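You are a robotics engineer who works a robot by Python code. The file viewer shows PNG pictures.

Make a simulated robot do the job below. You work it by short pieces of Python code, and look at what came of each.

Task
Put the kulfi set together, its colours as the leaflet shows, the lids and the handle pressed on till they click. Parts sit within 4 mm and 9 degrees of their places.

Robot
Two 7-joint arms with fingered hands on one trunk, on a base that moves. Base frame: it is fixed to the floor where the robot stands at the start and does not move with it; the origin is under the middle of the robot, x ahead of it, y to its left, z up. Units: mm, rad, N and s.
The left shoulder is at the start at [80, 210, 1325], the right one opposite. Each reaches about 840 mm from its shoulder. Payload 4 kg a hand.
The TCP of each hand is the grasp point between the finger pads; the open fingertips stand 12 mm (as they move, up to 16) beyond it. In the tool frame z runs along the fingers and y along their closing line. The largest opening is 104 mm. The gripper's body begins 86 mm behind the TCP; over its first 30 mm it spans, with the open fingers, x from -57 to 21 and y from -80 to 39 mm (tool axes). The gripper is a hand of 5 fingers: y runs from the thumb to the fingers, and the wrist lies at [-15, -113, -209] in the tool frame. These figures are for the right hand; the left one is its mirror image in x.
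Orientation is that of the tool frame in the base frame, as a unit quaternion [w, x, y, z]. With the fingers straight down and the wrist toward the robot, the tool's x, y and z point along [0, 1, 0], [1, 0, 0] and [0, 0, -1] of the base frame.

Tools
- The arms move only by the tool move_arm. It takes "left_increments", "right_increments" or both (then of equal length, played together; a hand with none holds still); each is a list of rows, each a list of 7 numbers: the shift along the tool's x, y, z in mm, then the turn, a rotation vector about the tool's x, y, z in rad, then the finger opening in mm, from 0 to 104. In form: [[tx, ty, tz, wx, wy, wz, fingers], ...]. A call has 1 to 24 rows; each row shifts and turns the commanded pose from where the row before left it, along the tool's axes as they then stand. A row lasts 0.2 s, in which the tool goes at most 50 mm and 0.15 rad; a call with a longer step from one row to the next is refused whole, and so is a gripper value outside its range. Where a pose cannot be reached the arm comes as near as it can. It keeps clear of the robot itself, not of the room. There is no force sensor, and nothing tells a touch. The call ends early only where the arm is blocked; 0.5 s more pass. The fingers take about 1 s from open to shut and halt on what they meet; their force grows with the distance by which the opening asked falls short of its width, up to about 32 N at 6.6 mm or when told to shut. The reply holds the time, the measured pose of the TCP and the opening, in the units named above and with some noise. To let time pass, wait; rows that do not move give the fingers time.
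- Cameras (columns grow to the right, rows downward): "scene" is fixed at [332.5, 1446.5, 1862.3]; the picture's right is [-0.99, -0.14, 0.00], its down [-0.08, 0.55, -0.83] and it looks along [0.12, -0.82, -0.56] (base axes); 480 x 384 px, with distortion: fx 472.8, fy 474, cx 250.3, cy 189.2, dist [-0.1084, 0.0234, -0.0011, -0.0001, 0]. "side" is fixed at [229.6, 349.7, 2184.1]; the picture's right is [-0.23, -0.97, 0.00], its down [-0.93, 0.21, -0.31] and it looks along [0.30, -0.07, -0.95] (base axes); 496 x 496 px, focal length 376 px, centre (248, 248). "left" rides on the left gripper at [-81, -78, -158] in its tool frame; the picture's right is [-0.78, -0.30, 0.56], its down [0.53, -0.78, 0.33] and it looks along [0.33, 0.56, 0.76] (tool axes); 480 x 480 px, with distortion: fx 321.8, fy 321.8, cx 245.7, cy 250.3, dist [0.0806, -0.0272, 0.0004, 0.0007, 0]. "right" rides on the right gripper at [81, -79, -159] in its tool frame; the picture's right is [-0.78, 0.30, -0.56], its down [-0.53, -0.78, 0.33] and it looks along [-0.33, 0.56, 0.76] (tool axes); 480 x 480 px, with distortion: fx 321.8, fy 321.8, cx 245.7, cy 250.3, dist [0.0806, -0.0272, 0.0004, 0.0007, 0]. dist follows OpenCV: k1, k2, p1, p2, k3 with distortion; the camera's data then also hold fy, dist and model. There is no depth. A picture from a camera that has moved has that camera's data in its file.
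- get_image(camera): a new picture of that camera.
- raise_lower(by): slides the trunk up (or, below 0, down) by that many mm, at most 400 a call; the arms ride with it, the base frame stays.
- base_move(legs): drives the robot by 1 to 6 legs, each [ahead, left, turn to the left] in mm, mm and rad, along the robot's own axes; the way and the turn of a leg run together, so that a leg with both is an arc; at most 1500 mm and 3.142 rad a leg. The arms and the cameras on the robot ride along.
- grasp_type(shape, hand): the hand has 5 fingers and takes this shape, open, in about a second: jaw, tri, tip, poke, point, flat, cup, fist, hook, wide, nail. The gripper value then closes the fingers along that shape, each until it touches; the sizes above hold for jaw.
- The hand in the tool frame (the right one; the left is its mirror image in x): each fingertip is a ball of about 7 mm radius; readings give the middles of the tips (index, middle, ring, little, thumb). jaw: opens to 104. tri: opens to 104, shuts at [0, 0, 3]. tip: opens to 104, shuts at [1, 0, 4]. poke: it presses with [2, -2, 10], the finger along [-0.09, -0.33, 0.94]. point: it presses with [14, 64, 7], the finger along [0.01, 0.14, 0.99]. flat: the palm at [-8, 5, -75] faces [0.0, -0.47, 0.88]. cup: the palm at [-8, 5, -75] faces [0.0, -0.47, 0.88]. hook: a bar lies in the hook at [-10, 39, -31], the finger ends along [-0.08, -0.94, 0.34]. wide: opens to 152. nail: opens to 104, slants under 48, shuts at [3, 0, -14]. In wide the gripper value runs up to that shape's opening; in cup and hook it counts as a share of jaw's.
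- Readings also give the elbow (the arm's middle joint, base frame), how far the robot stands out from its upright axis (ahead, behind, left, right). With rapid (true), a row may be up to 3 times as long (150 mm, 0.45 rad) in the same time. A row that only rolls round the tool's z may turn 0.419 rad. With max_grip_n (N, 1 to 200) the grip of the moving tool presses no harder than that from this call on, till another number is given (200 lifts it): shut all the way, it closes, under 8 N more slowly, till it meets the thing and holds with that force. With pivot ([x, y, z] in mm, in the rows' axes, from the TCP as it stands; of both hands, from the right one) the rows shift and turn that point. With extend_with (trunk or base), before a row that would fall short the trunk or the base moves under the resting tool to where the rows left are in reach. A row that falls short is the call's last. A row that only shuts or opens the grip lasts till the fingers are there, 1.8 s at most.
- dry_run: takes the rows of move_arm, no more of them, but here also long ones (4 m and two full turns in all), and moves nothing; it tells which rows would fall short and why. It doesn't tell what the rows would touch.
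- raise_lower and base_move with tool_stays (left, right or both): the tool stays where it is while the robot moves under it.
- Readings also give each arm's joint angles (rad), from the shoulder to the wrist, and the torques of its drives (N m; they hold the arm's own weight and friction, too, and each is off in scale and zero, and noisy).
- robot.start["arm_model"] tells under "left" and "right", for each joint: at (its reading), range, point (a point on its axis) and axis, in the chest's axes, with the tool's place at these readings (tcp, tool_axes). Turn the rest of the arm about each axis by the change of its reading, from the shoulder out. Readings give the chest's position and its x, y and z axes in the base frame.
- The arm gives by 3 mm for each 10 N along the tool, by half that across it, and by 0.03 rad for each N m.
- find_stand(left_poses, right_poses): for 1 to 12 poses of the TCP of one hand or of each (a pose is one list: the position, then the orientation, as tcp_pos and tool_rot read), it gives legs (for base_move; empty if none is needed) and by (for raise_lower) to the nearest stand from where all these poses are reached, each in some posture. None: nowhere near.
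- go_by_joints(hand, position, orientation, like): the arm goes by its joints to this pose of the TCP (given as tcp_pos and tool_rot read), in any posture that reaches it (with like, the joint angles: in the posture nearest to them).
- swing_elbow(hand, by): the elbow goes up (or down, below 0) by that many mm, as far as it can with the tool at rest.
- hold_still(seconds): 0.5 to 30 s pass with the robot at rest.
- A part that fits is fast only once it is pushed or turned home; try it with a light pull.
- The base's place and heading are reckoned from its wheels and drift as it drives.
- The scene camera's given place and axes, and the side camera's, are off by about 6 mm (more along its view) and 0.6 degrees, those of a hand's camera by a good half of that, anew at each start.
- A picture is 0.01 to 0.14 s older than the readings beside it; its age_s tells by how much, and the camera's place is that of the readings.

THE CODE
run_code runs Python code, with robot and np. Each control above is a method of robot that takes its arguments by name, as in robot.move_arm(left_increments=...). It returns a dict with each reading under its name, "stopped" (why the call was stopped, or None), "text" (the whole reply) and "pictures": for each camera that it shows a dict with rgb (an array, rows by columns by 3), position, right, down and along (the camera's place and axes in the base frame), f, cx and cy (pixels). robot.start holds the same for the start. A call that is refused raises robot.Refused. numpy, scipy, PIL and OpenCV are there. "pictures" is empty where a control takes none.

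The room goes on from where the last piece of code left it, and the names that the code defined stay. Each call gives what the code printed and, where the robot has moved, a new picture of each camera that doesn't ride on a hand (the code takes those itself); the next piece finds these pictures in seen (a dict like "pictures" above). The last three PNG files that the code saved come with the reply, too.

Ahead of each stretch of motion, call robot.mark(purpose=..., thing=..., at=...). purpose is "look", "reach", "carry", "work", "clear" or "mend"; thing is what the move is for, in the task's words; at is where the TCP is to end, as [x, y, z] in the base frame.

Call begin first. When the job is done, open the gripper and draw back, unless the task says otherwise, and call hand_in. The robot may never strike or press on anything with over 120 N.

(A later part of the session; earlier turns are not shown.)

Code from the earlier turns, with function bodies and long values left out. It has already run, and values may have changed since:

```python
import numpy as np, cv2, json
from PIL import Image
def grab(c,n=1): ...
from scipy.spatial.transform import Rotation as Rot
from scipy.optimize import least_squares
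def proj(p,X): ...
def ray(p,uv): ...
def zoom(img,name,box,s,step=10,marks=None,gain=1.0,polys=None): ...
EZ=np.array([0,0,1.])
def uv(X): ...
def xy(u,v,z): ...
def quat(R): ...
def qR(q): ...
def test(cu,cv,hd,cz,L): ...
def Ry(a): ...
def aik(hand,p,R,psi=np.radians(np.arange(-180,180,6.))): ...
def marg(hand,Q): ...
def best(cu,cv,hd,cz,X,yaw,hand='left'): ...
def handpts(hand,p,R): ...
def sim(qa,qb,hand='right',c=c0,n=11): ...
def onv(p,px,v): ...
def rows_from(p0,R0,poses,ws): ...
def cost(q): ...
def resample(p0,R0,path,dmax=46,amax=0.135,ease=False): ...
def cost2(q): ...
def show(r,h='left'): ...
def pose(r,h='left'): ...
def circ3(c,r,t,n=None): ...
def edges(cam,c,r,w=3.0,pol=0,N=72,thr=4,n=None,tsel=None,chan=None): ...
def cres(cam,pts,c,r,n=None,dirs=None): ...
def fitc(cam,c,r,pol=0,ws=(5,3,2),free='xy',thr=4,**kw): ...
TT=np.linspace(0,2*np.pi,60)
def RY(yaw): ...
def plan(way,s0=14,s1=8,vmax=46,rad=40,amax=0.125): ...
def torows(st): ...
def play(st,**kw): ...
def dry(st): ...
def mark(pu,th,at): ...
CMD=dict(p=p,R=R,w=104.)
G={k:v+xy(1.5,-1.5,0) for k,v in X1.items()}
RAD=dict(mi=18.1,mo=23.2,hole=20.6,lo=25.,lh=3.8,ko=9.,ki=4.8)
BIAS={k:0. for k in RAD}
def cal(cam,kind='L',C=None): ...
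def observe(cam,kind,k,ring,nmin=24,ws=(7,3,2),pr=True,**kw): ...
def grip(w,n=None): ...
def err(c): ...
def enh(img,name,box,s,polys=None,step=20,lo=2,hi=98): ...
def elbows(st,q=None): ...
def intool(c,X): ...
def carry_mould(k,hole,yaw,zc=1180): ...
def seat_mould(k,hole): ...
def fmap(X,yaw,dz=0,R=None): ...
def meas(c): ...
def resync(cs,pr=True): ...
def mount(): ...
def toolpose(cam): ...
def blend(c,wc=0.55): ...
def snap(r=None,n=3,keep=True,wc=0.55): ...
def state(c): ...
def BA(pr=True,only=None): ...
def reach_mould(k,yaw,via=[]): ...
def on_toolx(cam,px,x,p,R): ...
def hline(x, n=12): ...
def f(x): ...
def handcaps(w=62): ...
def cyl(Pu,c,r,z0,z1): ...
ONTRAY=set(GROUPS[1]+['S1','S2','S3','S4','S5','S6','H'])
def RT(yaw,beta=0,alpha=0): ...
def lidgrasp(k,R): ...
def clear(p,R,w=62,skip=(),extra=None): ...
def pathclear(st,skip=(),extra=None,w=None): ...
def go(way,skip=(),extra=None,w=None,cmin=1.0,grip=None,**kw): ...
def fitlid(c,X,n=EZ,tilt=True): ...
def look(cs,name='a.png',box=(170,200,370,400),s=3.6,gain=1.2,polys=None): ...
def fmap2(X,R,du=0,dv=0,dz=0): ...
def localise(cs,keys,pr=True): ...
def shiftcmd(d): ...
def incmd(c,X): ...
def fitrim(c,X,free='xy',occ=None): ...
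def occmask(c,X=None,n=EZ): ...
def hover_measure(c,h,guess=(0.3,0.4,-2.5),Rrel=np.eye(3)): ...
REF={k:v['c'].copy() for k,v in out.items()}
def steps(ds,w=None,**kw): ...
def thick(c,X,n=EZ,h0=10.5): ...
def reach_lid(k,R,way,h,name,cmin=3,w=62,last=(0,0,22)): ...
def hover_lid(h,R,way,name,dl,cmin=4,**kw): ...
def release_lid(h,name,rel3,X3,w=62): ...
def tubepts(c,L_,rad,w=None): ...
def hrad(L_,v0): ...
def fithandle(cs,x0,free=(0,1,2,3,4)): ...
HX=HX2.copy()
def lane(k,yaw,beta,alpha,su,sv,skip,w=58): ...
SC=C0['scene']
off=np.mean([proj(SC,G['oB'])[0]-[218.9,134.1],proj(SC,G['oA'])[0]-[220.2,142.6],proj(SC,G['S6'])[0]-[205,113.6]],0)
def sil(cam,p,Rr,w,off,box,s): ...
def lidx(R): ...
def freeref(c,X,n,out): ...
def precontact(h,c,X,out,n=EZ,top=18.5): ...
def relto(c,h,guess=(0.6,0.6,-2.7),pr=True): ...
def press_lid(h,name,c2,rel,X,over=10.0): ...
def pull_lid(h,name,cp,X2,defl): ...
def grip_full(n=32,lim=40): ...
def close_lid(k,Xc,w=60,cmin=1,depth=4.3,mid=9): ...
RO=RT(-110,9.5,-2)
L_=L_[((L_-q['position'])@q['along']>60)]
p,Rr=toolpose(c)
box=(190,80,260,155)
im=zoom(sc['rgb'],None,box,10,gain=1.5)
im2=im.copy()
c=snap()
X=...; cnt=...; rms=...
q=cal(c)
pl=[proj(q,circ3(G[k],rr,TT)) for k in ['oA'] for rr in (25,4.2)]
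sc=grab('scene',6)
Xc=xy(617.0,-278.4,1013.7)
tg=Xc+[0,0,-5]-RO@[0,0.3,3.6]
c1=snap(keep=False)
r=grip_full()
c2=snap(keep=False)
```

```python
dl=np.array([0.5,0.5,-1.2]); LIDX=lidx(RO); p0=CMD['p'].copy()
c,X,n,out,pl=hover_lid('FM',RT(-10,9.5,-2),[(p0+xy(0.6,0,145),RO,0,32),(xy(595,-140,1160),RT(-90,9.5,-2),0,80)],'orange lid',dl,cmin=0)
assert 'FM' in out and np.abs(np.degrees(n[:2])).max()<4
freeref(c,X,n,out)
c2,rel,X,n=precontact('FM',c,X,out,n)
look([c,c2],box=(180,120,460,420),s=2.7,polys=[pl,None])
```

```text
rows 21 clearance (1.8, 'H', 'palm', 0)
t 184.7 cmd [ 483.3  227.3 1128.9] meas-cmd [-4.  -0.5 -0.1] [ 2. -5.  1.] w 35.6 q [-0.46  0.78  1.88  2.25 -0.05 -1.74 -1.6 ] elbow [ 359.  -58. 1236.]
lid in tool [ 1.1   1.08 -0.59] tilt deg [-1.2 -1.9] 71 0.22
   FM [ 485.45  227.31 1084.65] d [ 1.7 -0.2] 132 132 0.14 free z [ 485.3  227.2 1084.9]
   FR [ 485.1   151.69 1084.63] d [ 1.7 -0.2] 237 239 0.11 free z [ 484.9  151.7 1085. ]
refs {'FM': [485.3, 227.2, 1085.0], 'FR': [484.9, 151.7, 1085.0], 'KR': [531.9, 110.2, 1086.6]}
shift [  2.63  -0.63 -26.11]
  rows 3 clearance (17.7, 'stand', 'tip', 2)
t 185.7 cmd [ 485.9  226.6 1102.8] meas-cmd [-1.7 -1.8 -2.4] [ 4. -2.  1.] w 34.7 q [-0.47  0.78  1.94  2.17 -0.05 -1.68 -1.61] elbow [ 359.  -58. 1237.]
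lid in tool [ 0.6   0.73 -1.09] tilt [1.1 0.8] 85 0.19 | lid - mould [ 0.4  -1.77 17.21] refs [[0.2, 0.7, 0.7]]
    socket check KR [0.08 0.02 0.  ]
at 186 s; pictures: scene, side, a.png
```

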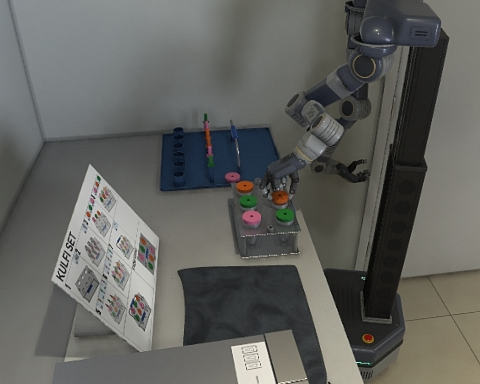

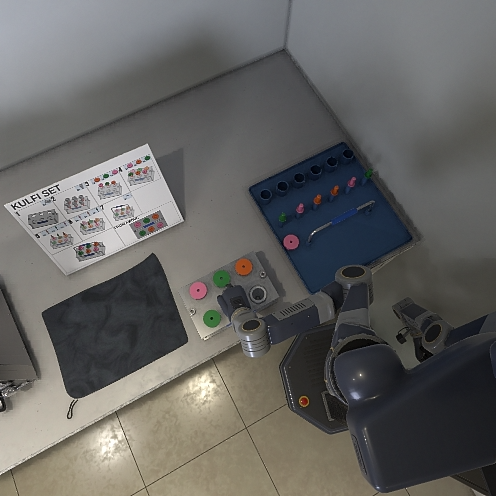

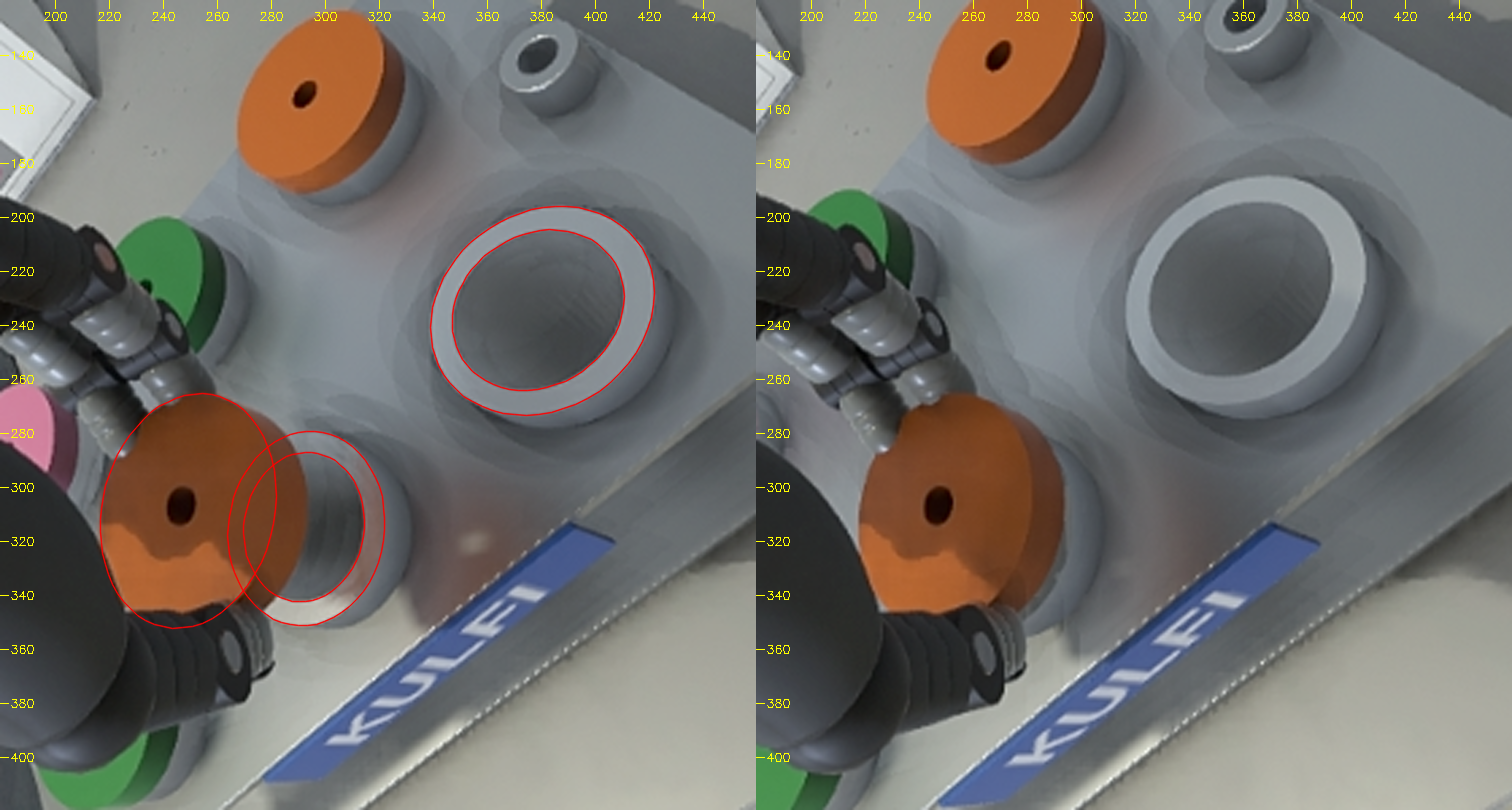

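```python
def press_lid(h,name,c2,rel,X,n=EZ,over=10.0):
    free=rel[2]-11; R=Rot.from_rotvec(np.cross(n,EZ)).as_matrix()@CMD['R']; lat=0.4*over*R[:,2]*[1,1,0]
    mark('work',name,CMD['p']+[0,0,11-rel[2]])
    n_=int(np.ceil(over/3.4)); ds=[-rel*[1,1,0]+[0,0,-0.3],[0,0,-(free-0.3)*.4],[0,0,-(free-0.3)*.6]]+[lat/n_+[0,0,-over/n_]]*n_
    play([(CMD['p']+d,R,0) for d in np.cumsum(np.array(ds),0)])
    cp=snap(keep=False,wc=0); cp['lat']=lat; state(cp); rel2,X2,n2=relto(cp,h,guess=intool(c2,X)+[0,0,-1.5])
    defl=(cp['meas'][0]-cp['cmd'][0]-(c2['meas'][0]-c2['cmd'][0]))[2]; print('deflection',round(defl,1))
    return cp,rel2,X2,defl
cp,rel2,X2,defl=press_lid('FM','orange lid',c2,rel,X,n,over=10.5)
assert rel2[2]<12.2
cu,rel3,X3=pull_lid('FM','orange lid',cp,X2,defl)
look([cp,cu],box=(200,240,340,380),s=5)
```

```text
t 187.4 cmd [ 485.7  229.  1086.1] meas-cmd [-2.9 -2.6  6.2] [ 7. -7.  2.] w 35.6 q [-0.49  0.77  2.    2.15  0.   -1.64 -1.64] elbow [ 354.  -60. 1234.]
lid in tool [ 1.33  0.99 -2.39] tilt [ 0. -0.] 79 0.2 | lid - mould [ 0.59  0.43 10.33] refs [[-2.1, -0.5, -0.4]]
    socket check KR [0.09 0.07 0.  ]
deflection 8.7
t 188.3 cmd [ 485.5  228.4 1100.3] meas-cmd [-2.5 -1.9 -3.4] [ 1. -4.  2.] w 35.2 q [-0.49  0.77  1.98  2.17 -0.01 -1.66 -1.63] elbow [ 354.  -59. 1234.]
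lid in tool [ 1.05  0.72 -1.2 ] tilt [-0.1 -0.2] 83 0.19 | lid - mould [ 0.36  0.49 13.58] refs [[-0.5, 0.6, 1.5]]
    socket check KR [ 0.06 -0.06  0.  ]
at 188 s; pictures: scene, side, a.png
```

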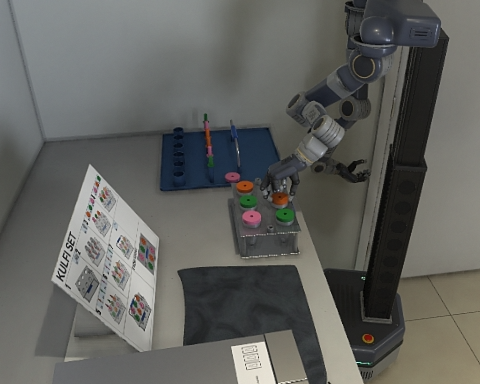

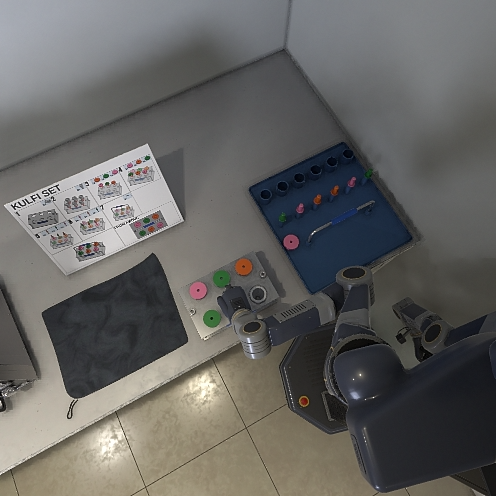

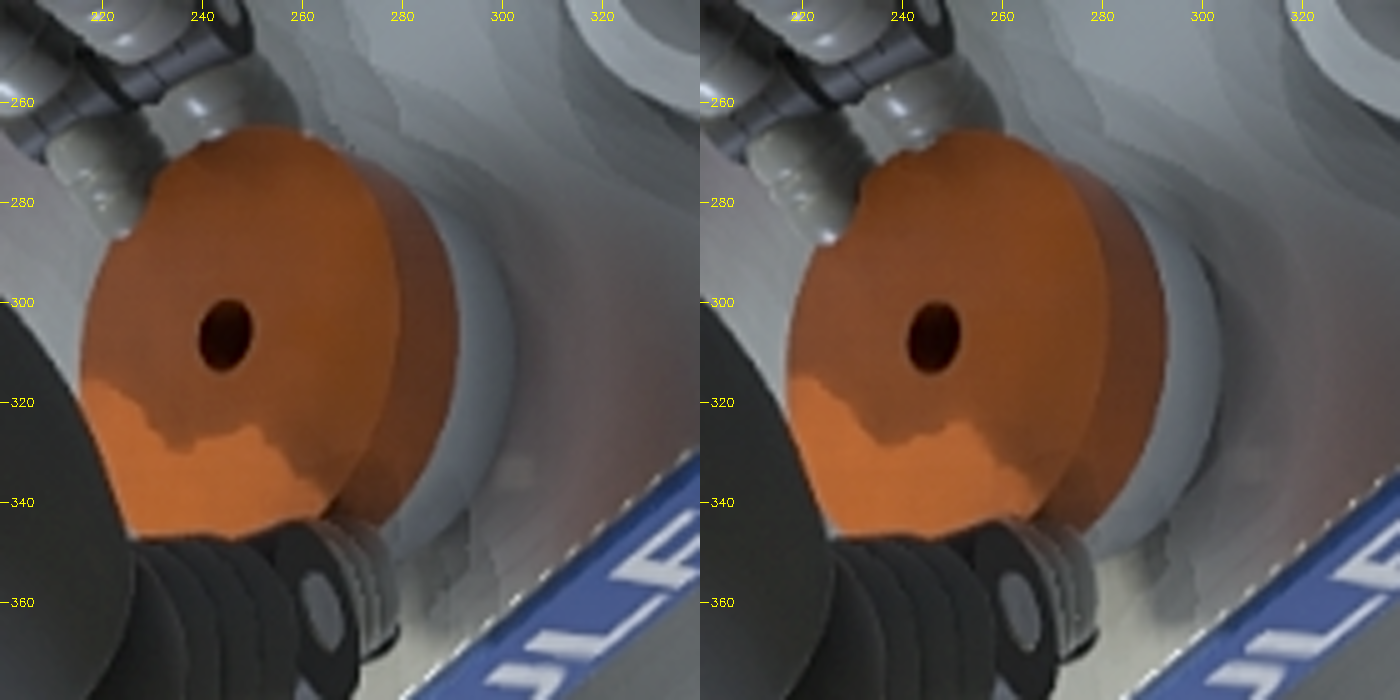

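```python
c=release_lid('FM','orange lid',rel3*[.5,.5,1]+[0,0,0.5],X3)
out=[]
for yaw in range(-50,31,5):
    for alpha in (-5,0,5):
        R=RT(yaw,0,alpha); p=lidgrasp('pA',R)
        b0=min(clear(p,R,57,skip=('pA',)),clear(p,R,42,skip=('pA',)))
        if b0[0]>2:
            for su,sv in [(0,0),(-0.12,0),(-0.12,0.12),(0,0.12)]:
                out.append((min([b0]+[clear(p+xy(su*max(h-8,0),sv*max(h-8,0),h),R,57,skip=('pA',)) for h in (12,25,38,50,65,80)]),yaw,alpha,su,sv))
out.sort(reverse=True)
for o in out[:14]: print(o)
```

```text
t 190.5 cmd [ 485.4  228.2 1097.2] meas-cmd [-2.3 -1.3 -3.1] [ 1. -4.  2.] w 61.6 q [-0.49  0.77  1.99  2.16 -0.   -1.65 -1.64] elbow [ 353.  -62. 1233.]
lid FM [ 485.04  228.63 1096.51] [0.1 0.1] 109 0.17
((5.1, 'S1', 'idx'), 5, -5, -0.12, 0)
((5.0, 'rimL', 'tip'), 15, -5, -0.12, 0.12)
((5.0, 'rimL', 'tip'), 15, -5, -0.12, 0)
((5.0, 'S1', 'idx'), 5, -5, -0.12, 0.12)
((4.7, 'S1', 'idx'), 15, -5, 0, 0.12)
((4.7, 'S1', 'idx'), 10, -5, -0.12, 0.12)
((4.7, 'S1', 'idx'), 10, -5, -0.12, 0)
((4.6, 'S1', 'mid'), 0, -5, -0.12, 0.12)
((4.6, 'S1', 'idx'), 15, -5, 0, 0)
((4.6, 'S1', 'idx'), 5, -5, 0, 0)
((4.5, 'S1', 'idx'), 5, -5, 0, 0.12)
((4.4, 'S1', 'mid'), 0, -5, -0.12, 0)
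((4.2, 'S1', 'mid'), 0, -5, 0, 0.12)
((4.2, 'S1', 'idx'), 10, -5, 0, 0.12)
at 191 s; pictures: scene, side
```

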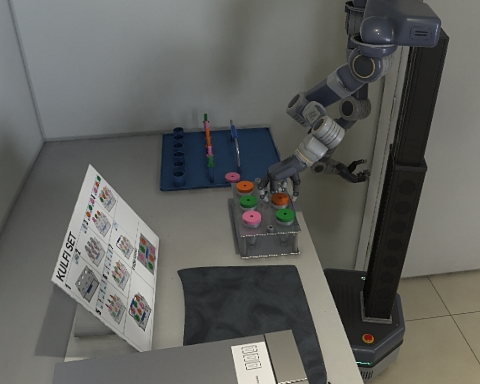

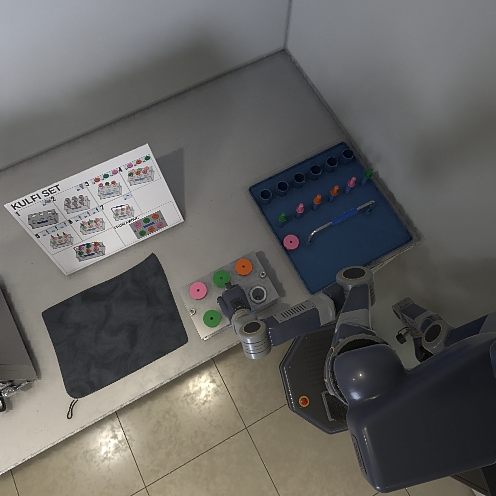

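```python
RO=RT(5,0,-3); tg=lidgrasp('pA',RO); mark('reach','pink lid',tg)
shiftcmd(xy(-1,-0.5,-1))
go([(CMD['p']+[0,0,45],CMD['R'],62,30),(tg+xy(-22,10,125),RO,57,45),(tg+xy(-10,2,60),RO,57,15),(tg+xy(-6,0,32),RO,57)],s0=12,s1=9,skip=('FM',),cmin=4)
c=snap(); state(c)
X,n,cnt,rms=fitlid(c,G['pA'],tilt=False); Xc=incmd(c,X); print(uv(X).round(1),'cmd',uv(Xc).round(1),cnt,rms)
assert np.linalg.norm(Xc-G['pA'])<6
shiftcmd(G['pA']-Xc)
tg=G['pA']+[0,0,-5]-RO@[0,1.0,3.6]
go([(tg+xy(-1,0,9),RO,57,4),(tg,RO,57)],skip=('pA',),s0=7,s1=5,vmax=14,cmin=2)
c1=snap(keep=False); state(c1); X,n,cnt,rms=fitlid(c1,G['pA'],tilt=False); d=intool(c1,X); print('lid in tool',d.round(2),cnt,rms)
assert abs(d[0])<3.5 and abs(d[1])<3.5
r=grip_full(); c2=snap(keep=False); X,n,cnt,rms=fitlid(c2,X); dl=intool(c2,X); print('held: w',r['left_width'],'lid in tool',dl.round(2),'tilt',np.degrees(uv(n))[:2].round(1),cnt,rms)
ONTRAY.discard('pA')
look([c,c1,c2],box=(140,140,380,400),s=2.1)
```

```text
rows 13 clearance (13.6, 'S1', 'idx', 12)
t 194.3 cmd [ 589.9  -36.2 1042.9] meas-cmd [-2.  -0.8 -1.3] [ 3. -1.  4.] w 56.6 q [-1.2   1.2   2.07  1.77 -0.6  -0.6  -0.71] elbow [ 223. -183. 1343.]
[ 596.2  -34.8 1012.8] cmd [ 597.1  -34.5 1013.4] 117 0.13
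  rows 4 clearance (5.8, 'S1', 'idx', 2)
t 195.4 cmd [ 595.2  -36.2 1010.4] meas-cmd [-0.8  2.3 -0.6] [ 4. -1.  5.] w 56.6 q [-1.18  1.11  2.09  1.68 -0.54 -0.56 -0.7 ] elbow [ 225. -171. 1320.]
lid in tool [-0.88  1.32 -1.51] 92 0.17
held: w 35.4 lid in tool [ 0.07  0.95 -0.75] tilt [-1.2 -0.9] 65 0.21
at 197 s; pictures: scene, side, a.png
```

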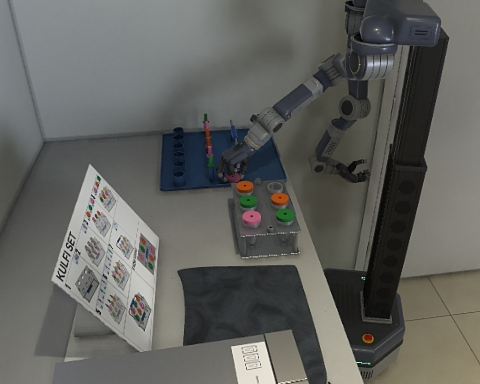

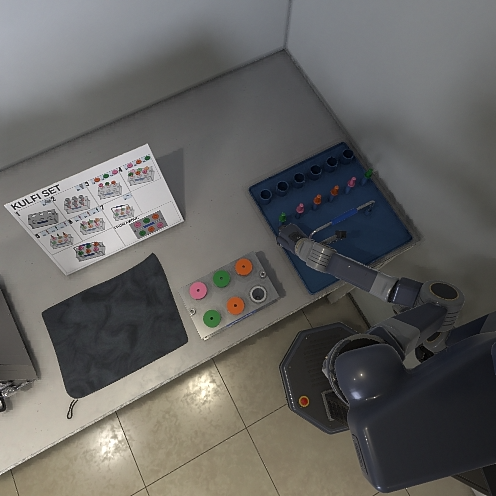

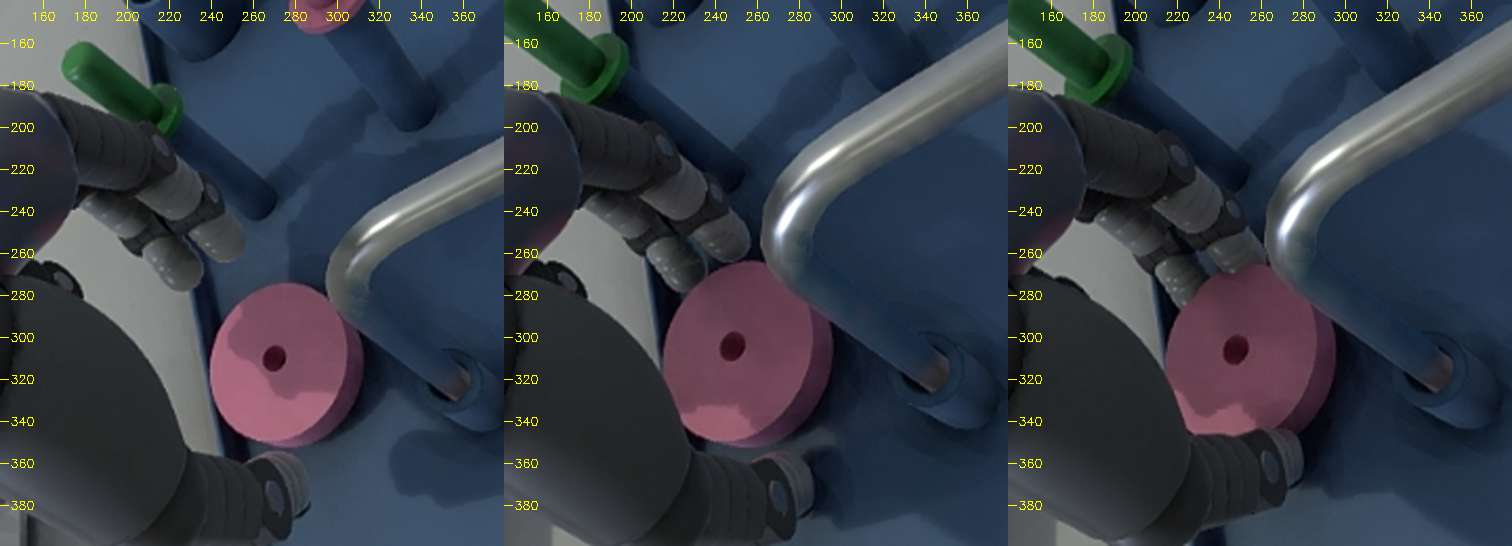

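```python
LIDX=lidx(RO); p0=CMD['p'].copy()
c,X,n,out,pl=hover_lid('FR',RT(-5,0,-3),[(p0+xy(-2,0,25),RO,0,12),(p0+xy(-20,15,128),RO,0,55)],'pink lid',dl,cmin=3)
freeref(c,X,n,out)
for k in ['BR','BM','FM']:
    try:
        X_,n_,cnt_,rms_=fitlid(c,G['m'+k]+[0,0,11],tilt=False); print(k,uv(X_).round(1),cnt_,rms_)
        if cnt_>70: REF['L'+k]=X_
    except Exception as e: pass
f1=fitc(cal(c),REF['KR'],9,free='xyr',ws=(2,1.5,1.5),thr=2); print(f1['r'],f1['n'],f1['rms'],uv(f1['c']))
look([c,c],box=(180,120,460,420),s=2.7,polys=[None,pl])
```

```text
rows 11 clearance (4.3, 'rimL', 'part', 0)
t 199.8 cmd [ 482.5  151.9 1129.3] meas-cmd [-0.2  2.1  1.3] [ 1. -4.  3.] w 34.9 q [-0.72  0.9   2.01  2.32 -0.1  -1.66 -1.4 ] elbow [ 327. -112. 1266.]
lid in tool [-0.55  0.52 -1.57] tilt deg [-0.5 -0.9] 67 0.2
   FR [ 482.1   150.54 1084.63] d [-1.3 -1.4] 117 117 0.12 free z [ 482.3  150.7 1084. ]
refs {'FR': [482.3, 150.7, 1084.0], 'KR': [529.2, 109.4, 1085.6]}
BR [ 576.1  151.3 1092.9] 73 0.2
BM [ 575.3  227.6 1093.2] 61 0.13
8.980831921747848 72 0.1406191068249681 [ 529.17953257  109.41184052 1085.60296767]
at 200 s; pictures: scene, side, a.png
```

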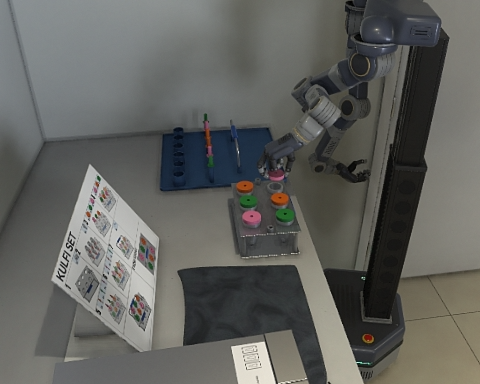

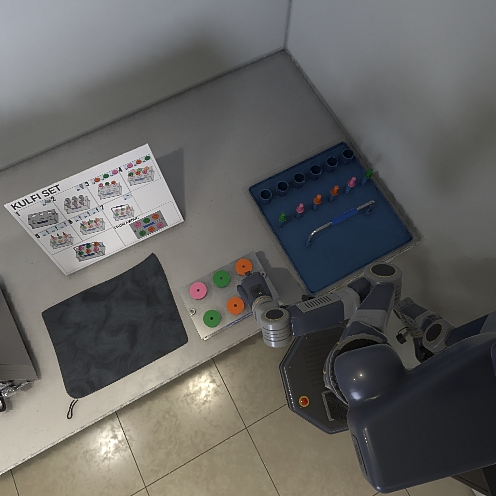

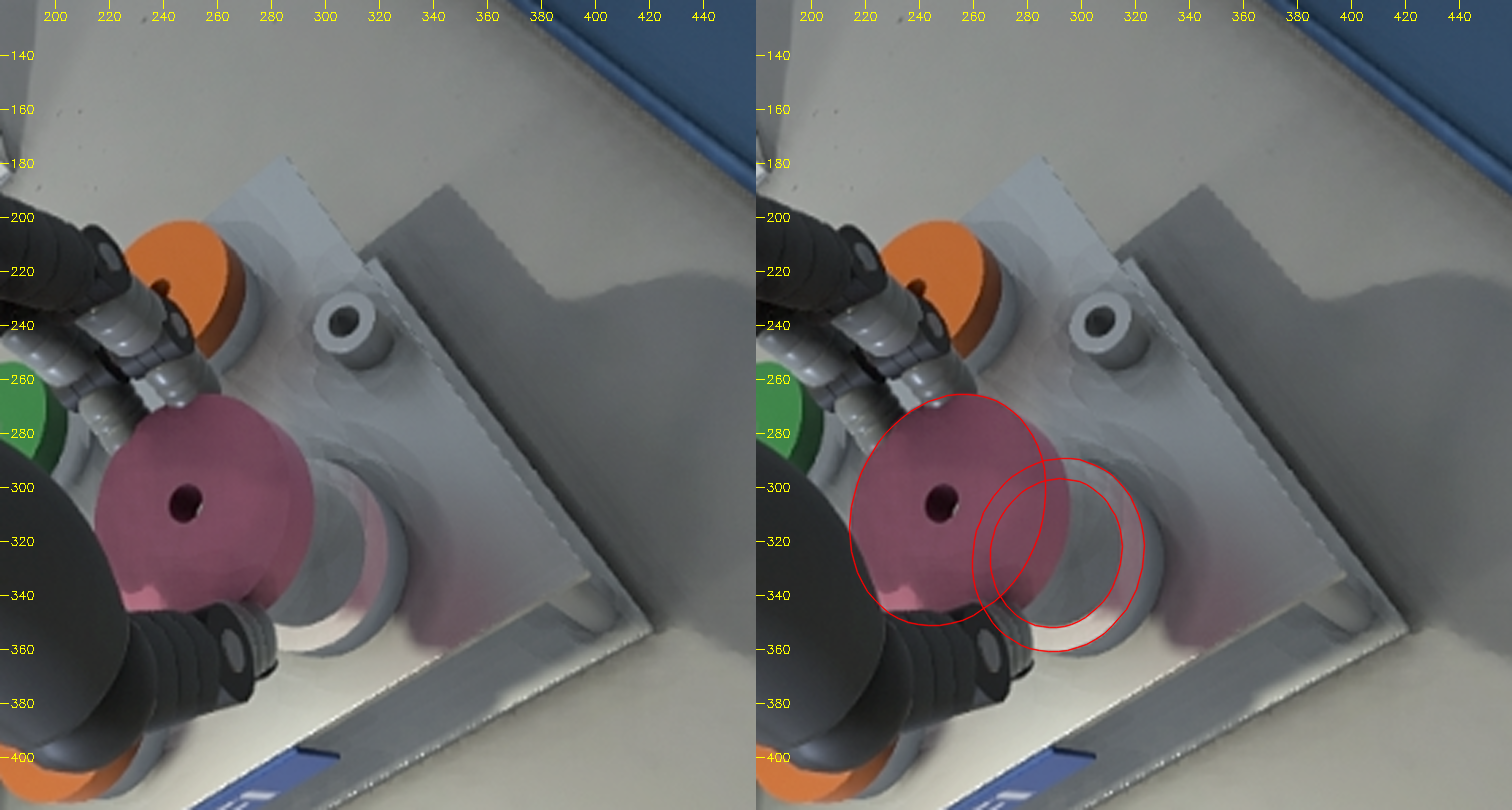

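```python
def register(c,feats,occ,d0=np.zeros(3),pr=True):
    """one shift that lays known circles (centre, ring) on the picture's edges"""
    q=cal(c); d=np.array(d0,float)
    for w in (4,2.5,1.5):
        E=[]
        for X_,ring in feats:
            pts=edges(q,X_+d,RAD[ring],w,1 if ring in('lh','ki') else 0,N=90 if RAD[ring]>10 else 40,thr=2.5)
            if len(pts): pts=pts[~occ[np.round(pts[:,1]).astype(int),np.round(pts[:,0]).astype(int)]]
            if len(pts)>8: E.append((X_,ring,ray(q,pts)))
        s=least_squares(lambda x:np.r_[np.concatenate([cres(q,None,X_+x,RAD[ring],dirs=D_)-BIAS[ring] for X_,ring,D_ in E]),(x-d0)/8],d,loss='cauchy',f_scale=0.3); d=s.x
    if pr: print('  register',uv(d).round(2),int((np.abs(s.fun)<0.6).sum()),len(s.fun),np.median(np.abs(s.fun)).round(2))
    return d
RAD['ko']=9.0; BIAS['ko']=0.
occ=occmask(c,X,n); q=cal(c)
LBR=G['mBR']+[0,0,10.4]; f0=register(c,[(LBR,'lo')],occ); 
pts=edges(q,LBR+f0,25,2,0,N=90,thr=2.5); pts=pts[~occ[np.round(pts[:,1]).astype(int),np.round(pts[:,0]).astype(int)]]
z=REF['FR'][2]+10.7; s=least_squares(lambda x:cres(q,pts,np.r_[x,z],25),LBR[:2],loss='cauchy',f_scale=0.3); LBR=np.r_[s.x,z]; print(uv(LBR).round(1))
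FE=[(LBR,'lo'),(REF['KR'],'ki'),(REF['KR'],'ko')]; dd0=register(c,FE,occ)
def relto(c,h,guess=(0.6,0.6,-2.7),pr=True):
    p,Rr=toolpose(c); X,n,cnt,rms=fitlid(c,p+Rr@np.array(guess)); dm=register(c,FE,occmask(c,X,n))-dd0; rel=X-(REF[h]+dm)
    print('lid in tool',intool(c,X).round(2),'tilt',np.degrees(uv(n))[:2].round(1),cnt,rms,'| lid - mould',uv(rel).round(2)); return rel,X,n
c2,rel,X,n=precontact('FR',c,X,out,(n+EZ)/np.linalg.norm(n+EZ))
look([c2],box=(180,160,400,400),s=4)
```

```text
register [ 0.12 -0.9  -2.35] 40 41 0.06
[ 574.2  150.8 1094.7]
  register [ 0.21  0.12 -0.29] 119 120 0.14
shift [ -0.46  -1.62 -28.97]
  rows 3 clearance (14.2, 'stand', 'tip', 2)
t 200.8 cmd [ 482.1  150.3 1100.4] meas-cmd [-1.4  1.8  0.2] [-1. -2.  1.] w 34.6 q [-0.78  0.9   2.14  2.26 -0.02 -1.57 -1.45] elbow [ 318. -121. 1266.]
  register [ 1.25 -0.68  0.46] 115 116 0.13
lid in tool [-0.25  0.53 -1.79] tilt [-0.4 -0.7] 77 0.22 | lid - mould [-1.51  0.94 17.48]
at 201 s; pictures: scene, side, a.png
```

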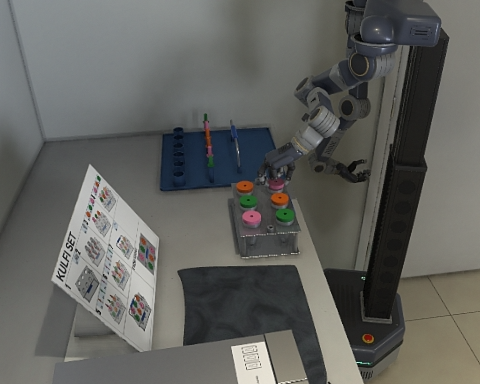

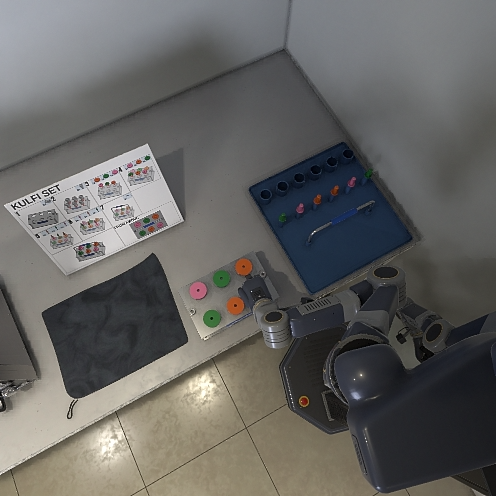

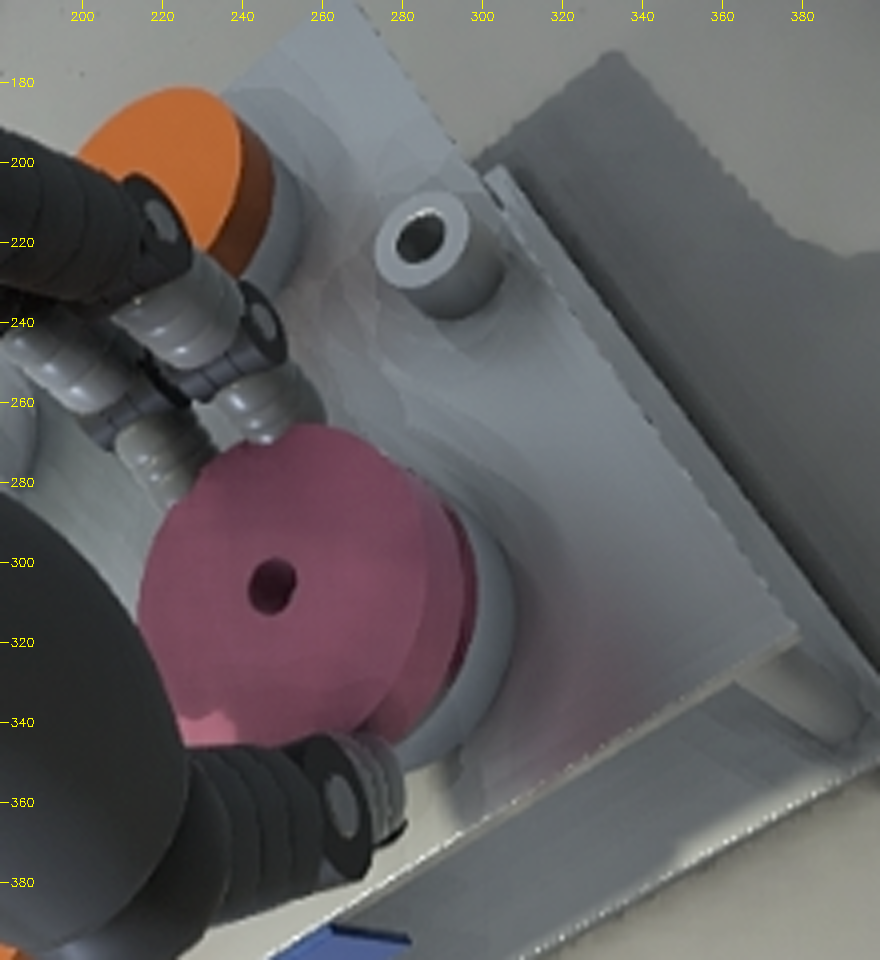

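```python
cp,rel2,X2,defl=press_lid('FR','pink lid',c2,rel,X,n,over=10.5)
assert rel2[2]<12.4
cu,rel3,X3=pull_lid('FR','pink lid',cp,X2,defl+1)
look([cp,cu],box=(200,240,340,380),s=5)
```

```text
t 202.5 cmd [ 483.8  149.3 1083.4] meas-cmd [-0.3  2.3 13.3] [ 13. -23.   4.] w 36.1 q [-0.77  0.91  2.15  2.24 -0.   -1.55 -1.47] elbow [ 317. -112. 1270.]
  register [0.32 1.35 1.35] 113 114 0.11
lid in tool [ 0.34 -0.42 -3.23] tilt [-5.6 -2.9] 74 0.21 | lid - mould [ 0.43  0.12 14.23]
deflection 13.1
Traceback (most recent call last):
  File "code85", line 3, in <module>
    assert rel2[2]<12.4
           ^^^^^^^^^^^^
AssertionError
at 202 s; pictures: scene, side
```

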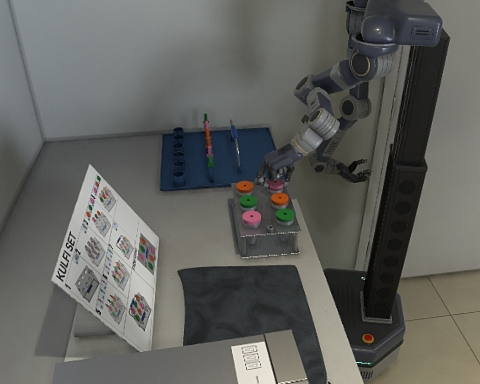

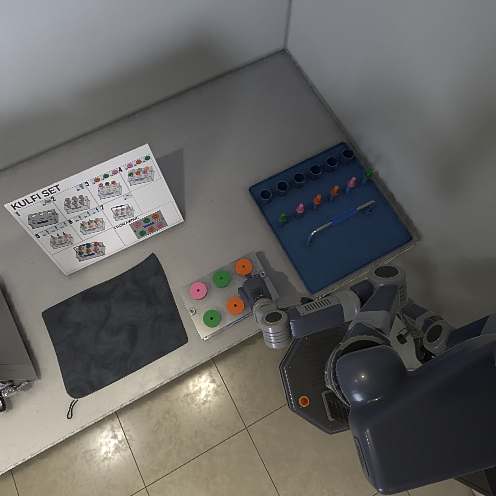

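```python
mark('mend','pink lid',CMD['p']+[0,0,32])
steps([[0,0,7]-cp['lat'],[0,0,8],[0,0,9],[0,0,8]])
c3=snap(); state(c3); rel,X,n=relto(c3,'FR',guess=intool(cp,X2)+[0,0,1])
occ=occmask(c3,X,n); dm=register(c3,FE,occ)-dd0
f1=fitrim(c3,REF['FR']+dm,'xy',occ); print('rim',uv(f1['c']-REF['FR']-dm).round(2),f1['n'],f1['rms'])
pl=[proj(cal(c3),circ3(X,25,TT,n))]+[proj(cal(c3),circ3(f1['c'],rr,TT)) for rr in (18.5,24)]+[proj(cal(c3),circ3(f1['c']-[0,0,11],24,TT))]
look([cp,c3,c3],box=(200,240,340,380),s=3.7,polys=[None,None,pl])
```

```text
t 203.6 cmd [ 483.6  149.4 1115.4] meas-cmd [-1.3  2.7  1.2] [3. 0. 3.] w 35.1 q [-0.74  0.91  2.06  2.3  -0.09 -1.63 -1.41] elbow [ 322. -114. 1266.]
  register [ 0.89  0.6  -0.26] 111 114 0.12
lid in tool [ 0.15 -0.09 -1.63] tilt [-1.2 -0.6] 62 0.21 | lid - mould [-0.17 -0.39 33.48]
  register [ 0.89  0.6  -0.26] 111 114 0.12
rim [-0.01 -0.11  0.  ] 57 0.22
at 204 s; pictures: scene, side, a.png
```

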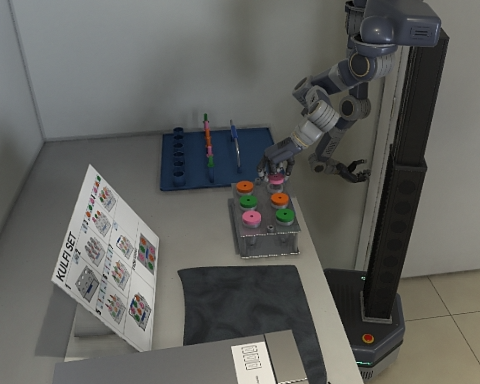

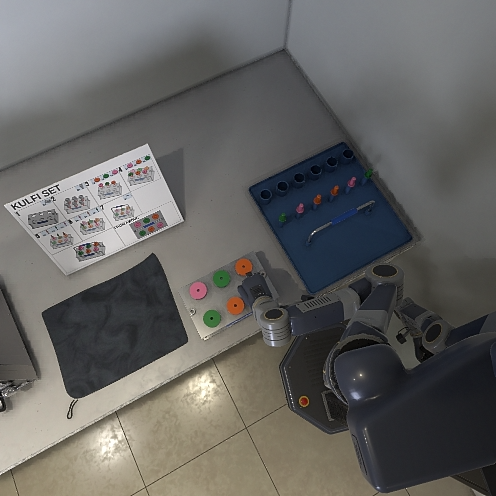

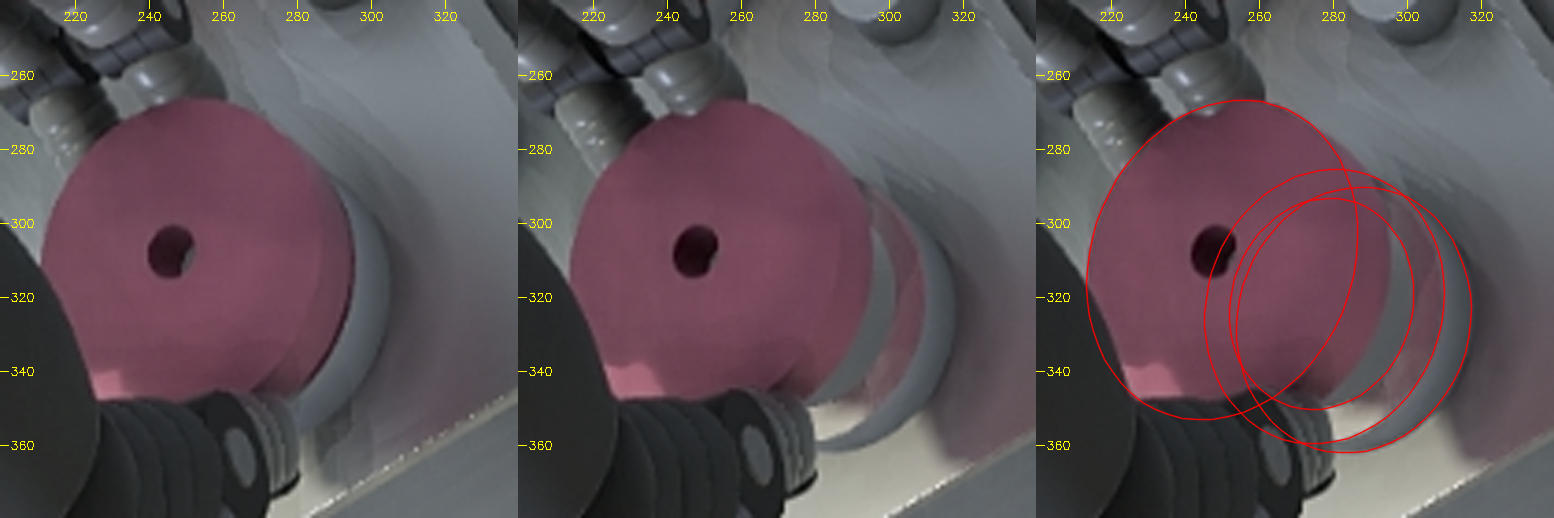

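```python
Rl=Rot.from_rotvec(np.cross(n,EZ)*0.8).as_matrix(); tg=CMD['p']-rel*[1,1,0]+xy(-0.3,0,17.6-rel[2])
play([(CMD['p']+(tg-CMD['p'])*f,Rl@CMD['R'],0) for f in (0.5,0.85,1)])
c2=snap(keep=False); state(c2); rel,X,n=relto(c2,'FR',guess=intool(c3,X))
if np.linalg.norm(rel[:2])>0.45:
    steps([-rel*[.8,.8,0]+[0,0,-0.3]]); c4=snap(keep=False); state(c4); rel,X,n=relto(c4,'FR',guess=intool(c2,X)); c2=c4
look([c2],box=(200,200,340,380),s=5)
```

```text
t 204.5 cmd [ 483.4  149.8 1099.5] meas-cmd [ 0.6  1.9 -0. ] [ 5. -4.  3.] w 35.1 q [-0.75  0.9   2.1   2.25 -0.06 -1.59 -1.42] elbow [ 321. -114. 1265.]
  register [ 1.27  0.62 -0.77] 113 114 0.13
lid in tool [-0.45 -0.08 -1.86] tilt [-0.  -0.6] 65 0.19 | lid - mould [ 0.16 -0.96 17.81]
t 205.0 cmd [ 483.3  150.5 1099.2] meas-cmd [-0.6  2.   1.2] [ 2. -6.  3.] w 34.7 q [-0.75  0.89  2.1   2.25 -0.06 -1.6  -1.43] elbow [ 321. -112. 1264.]
  register [ 1.51  0.35 -1.3 ] 116 117 0.16
lid in tool [-0.51 -0.14 -1.97] tilt [-0.1 -0.3] 70 0.2 | lid - mould [-0.85  0.06 18.67]
at 205 s; pictures: scene, side, a.png
```

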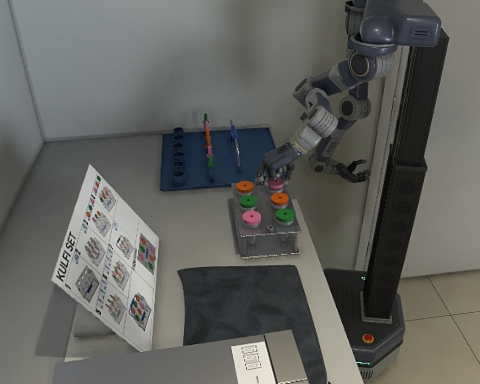

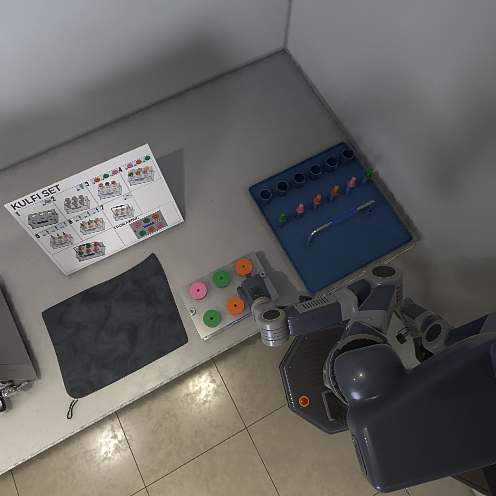

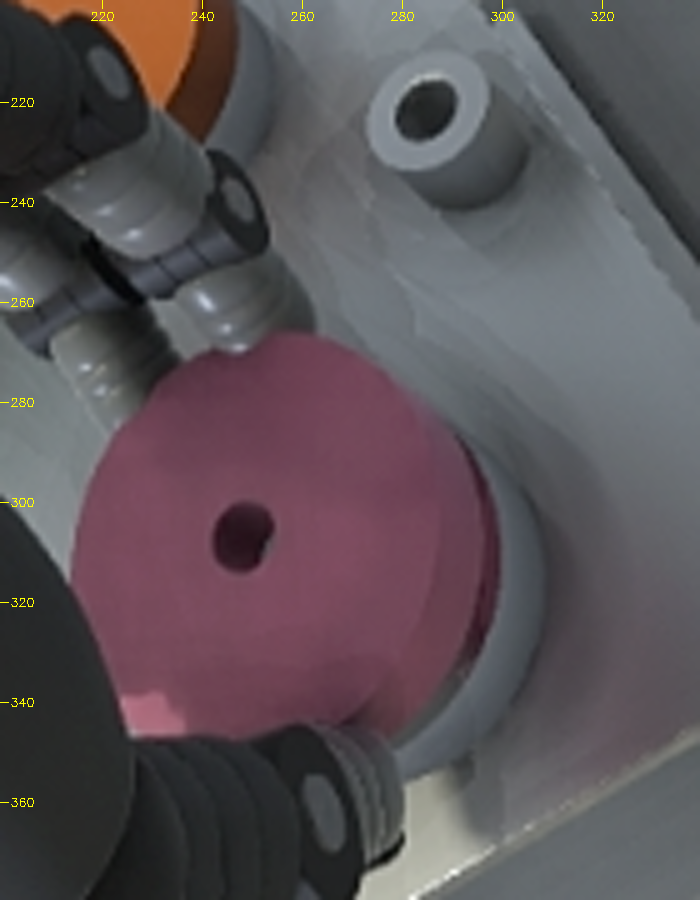

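```python
steps([xy(0.1,0,-1.5),[0,0,-1.5],[0,0,-1.5]])
c4=snap(keep=False); state(c4); rel4,X4,n4=relto(c4,'FR',guess=intool(c2,X))
look([c2,c4],box=(200,200,340,380),s=5)
```

```text
t 206.4 cmd [ 483.4  150.5 1094.7] meas-cmd [-0.6  1.9 -0.7] [ 4. -6.  2.] w 34.7 q [-0.76  0.89  2.13  2.24 -0.04 -1.58 -1.44] elbow [ 317. -114. 1265.]
  register [ 2.11  0.76 -1.19] 115 116 0.1
lid in tool [-1.01  0.04 -1.6 ] tilt [-0.6 -0.7] 73 0.2 | lid - mould [-1.21 -0.9  12.87]
at 206 s; pictures: scene, side, a.png
```

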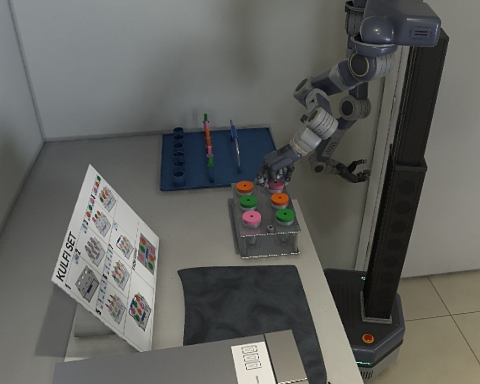

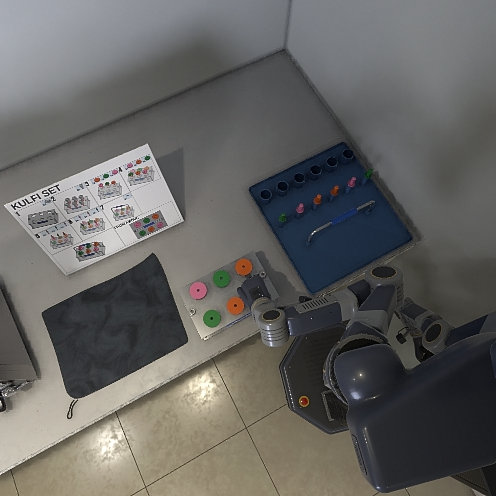

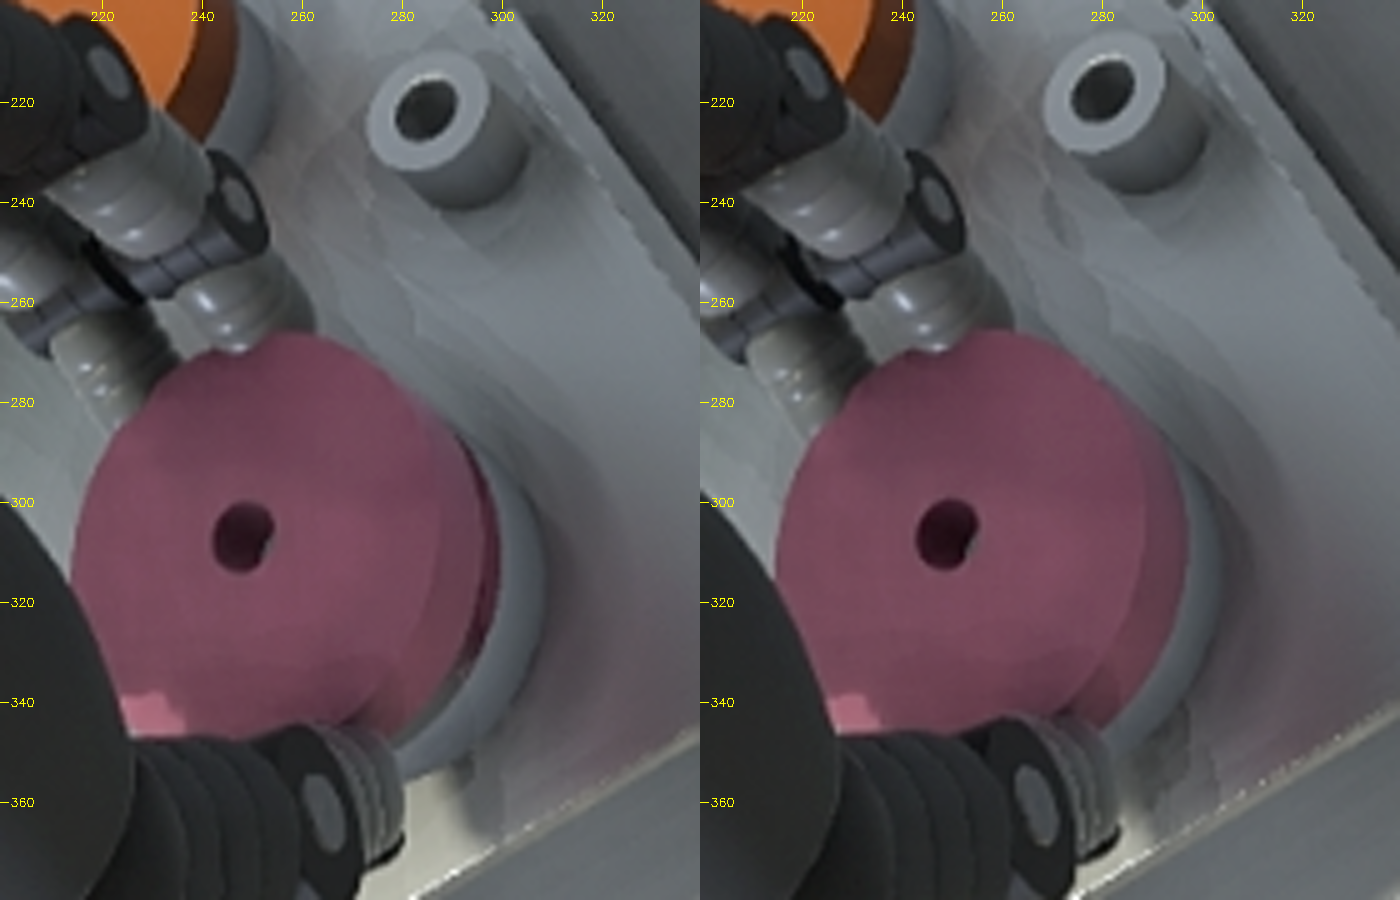

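```python
mark('work','pink lid',CMD['p']+[0,0,-1])
steps([xy(0,-0.3,-3),[0,0,-3],[0,0,-2.5],[0,0,-2]])
cp=snap(keep=False,wc=0); cp['lat']=np.zeros(3); state(cp); rel2,X2,n2=relto(cp,'FR',guess=intool(c4,X4)+[0,0,-1.5])
defl=(cp['meas'][0]-cp['cmd'][0])[2]+0.2; print(defl)
assert rel2[2]<12.4
cu,rel3,X3=pull_lid('FR','pink lid',cp,X2,defl+0.5)
look([cp,cu],box=(200,240,340,380),s=5)
```

```text
t 207.5 cmd [ 483.4  150.2 1084.2] meas-cmd [-0.9  1.9  7.4] [ 5. -9.  8.] w 35.5 q [-0.75  0.9   2.14  2.23 -0.04 -1.56 -1.45] elbow [ 322. -114. 1267.]
  register [ 0.96  1.14 -0.02] 117 118 0.15
lid in tool [-0.52  0.67 -3.16] tilt [ 0.1 -0.1] 77 0.18 | lid - mould [-0.03 -0.07 10.53]
7.6369545388697135
t 208.5 cmd [ 483.4  150.2 1097.8] meas-cmd [-1.5  1.8 -0.6] [-0. -3.  4.] w 35.1 q [-0.74  0.9   2.11  2.25 -0.06 -1.59 -1.44] elbow [ 324. -114. 1263.]
  register [ 1.25 -0.04  0.62] 116 117 0.14
lid in tool [-0.81  0.5  -2.05] tilt [ 0.2 -0.9] 70 0.21 | lid - mould [-0.26 -0.25 14.72]
at 208 s; pictures: scene, side, a.png
```

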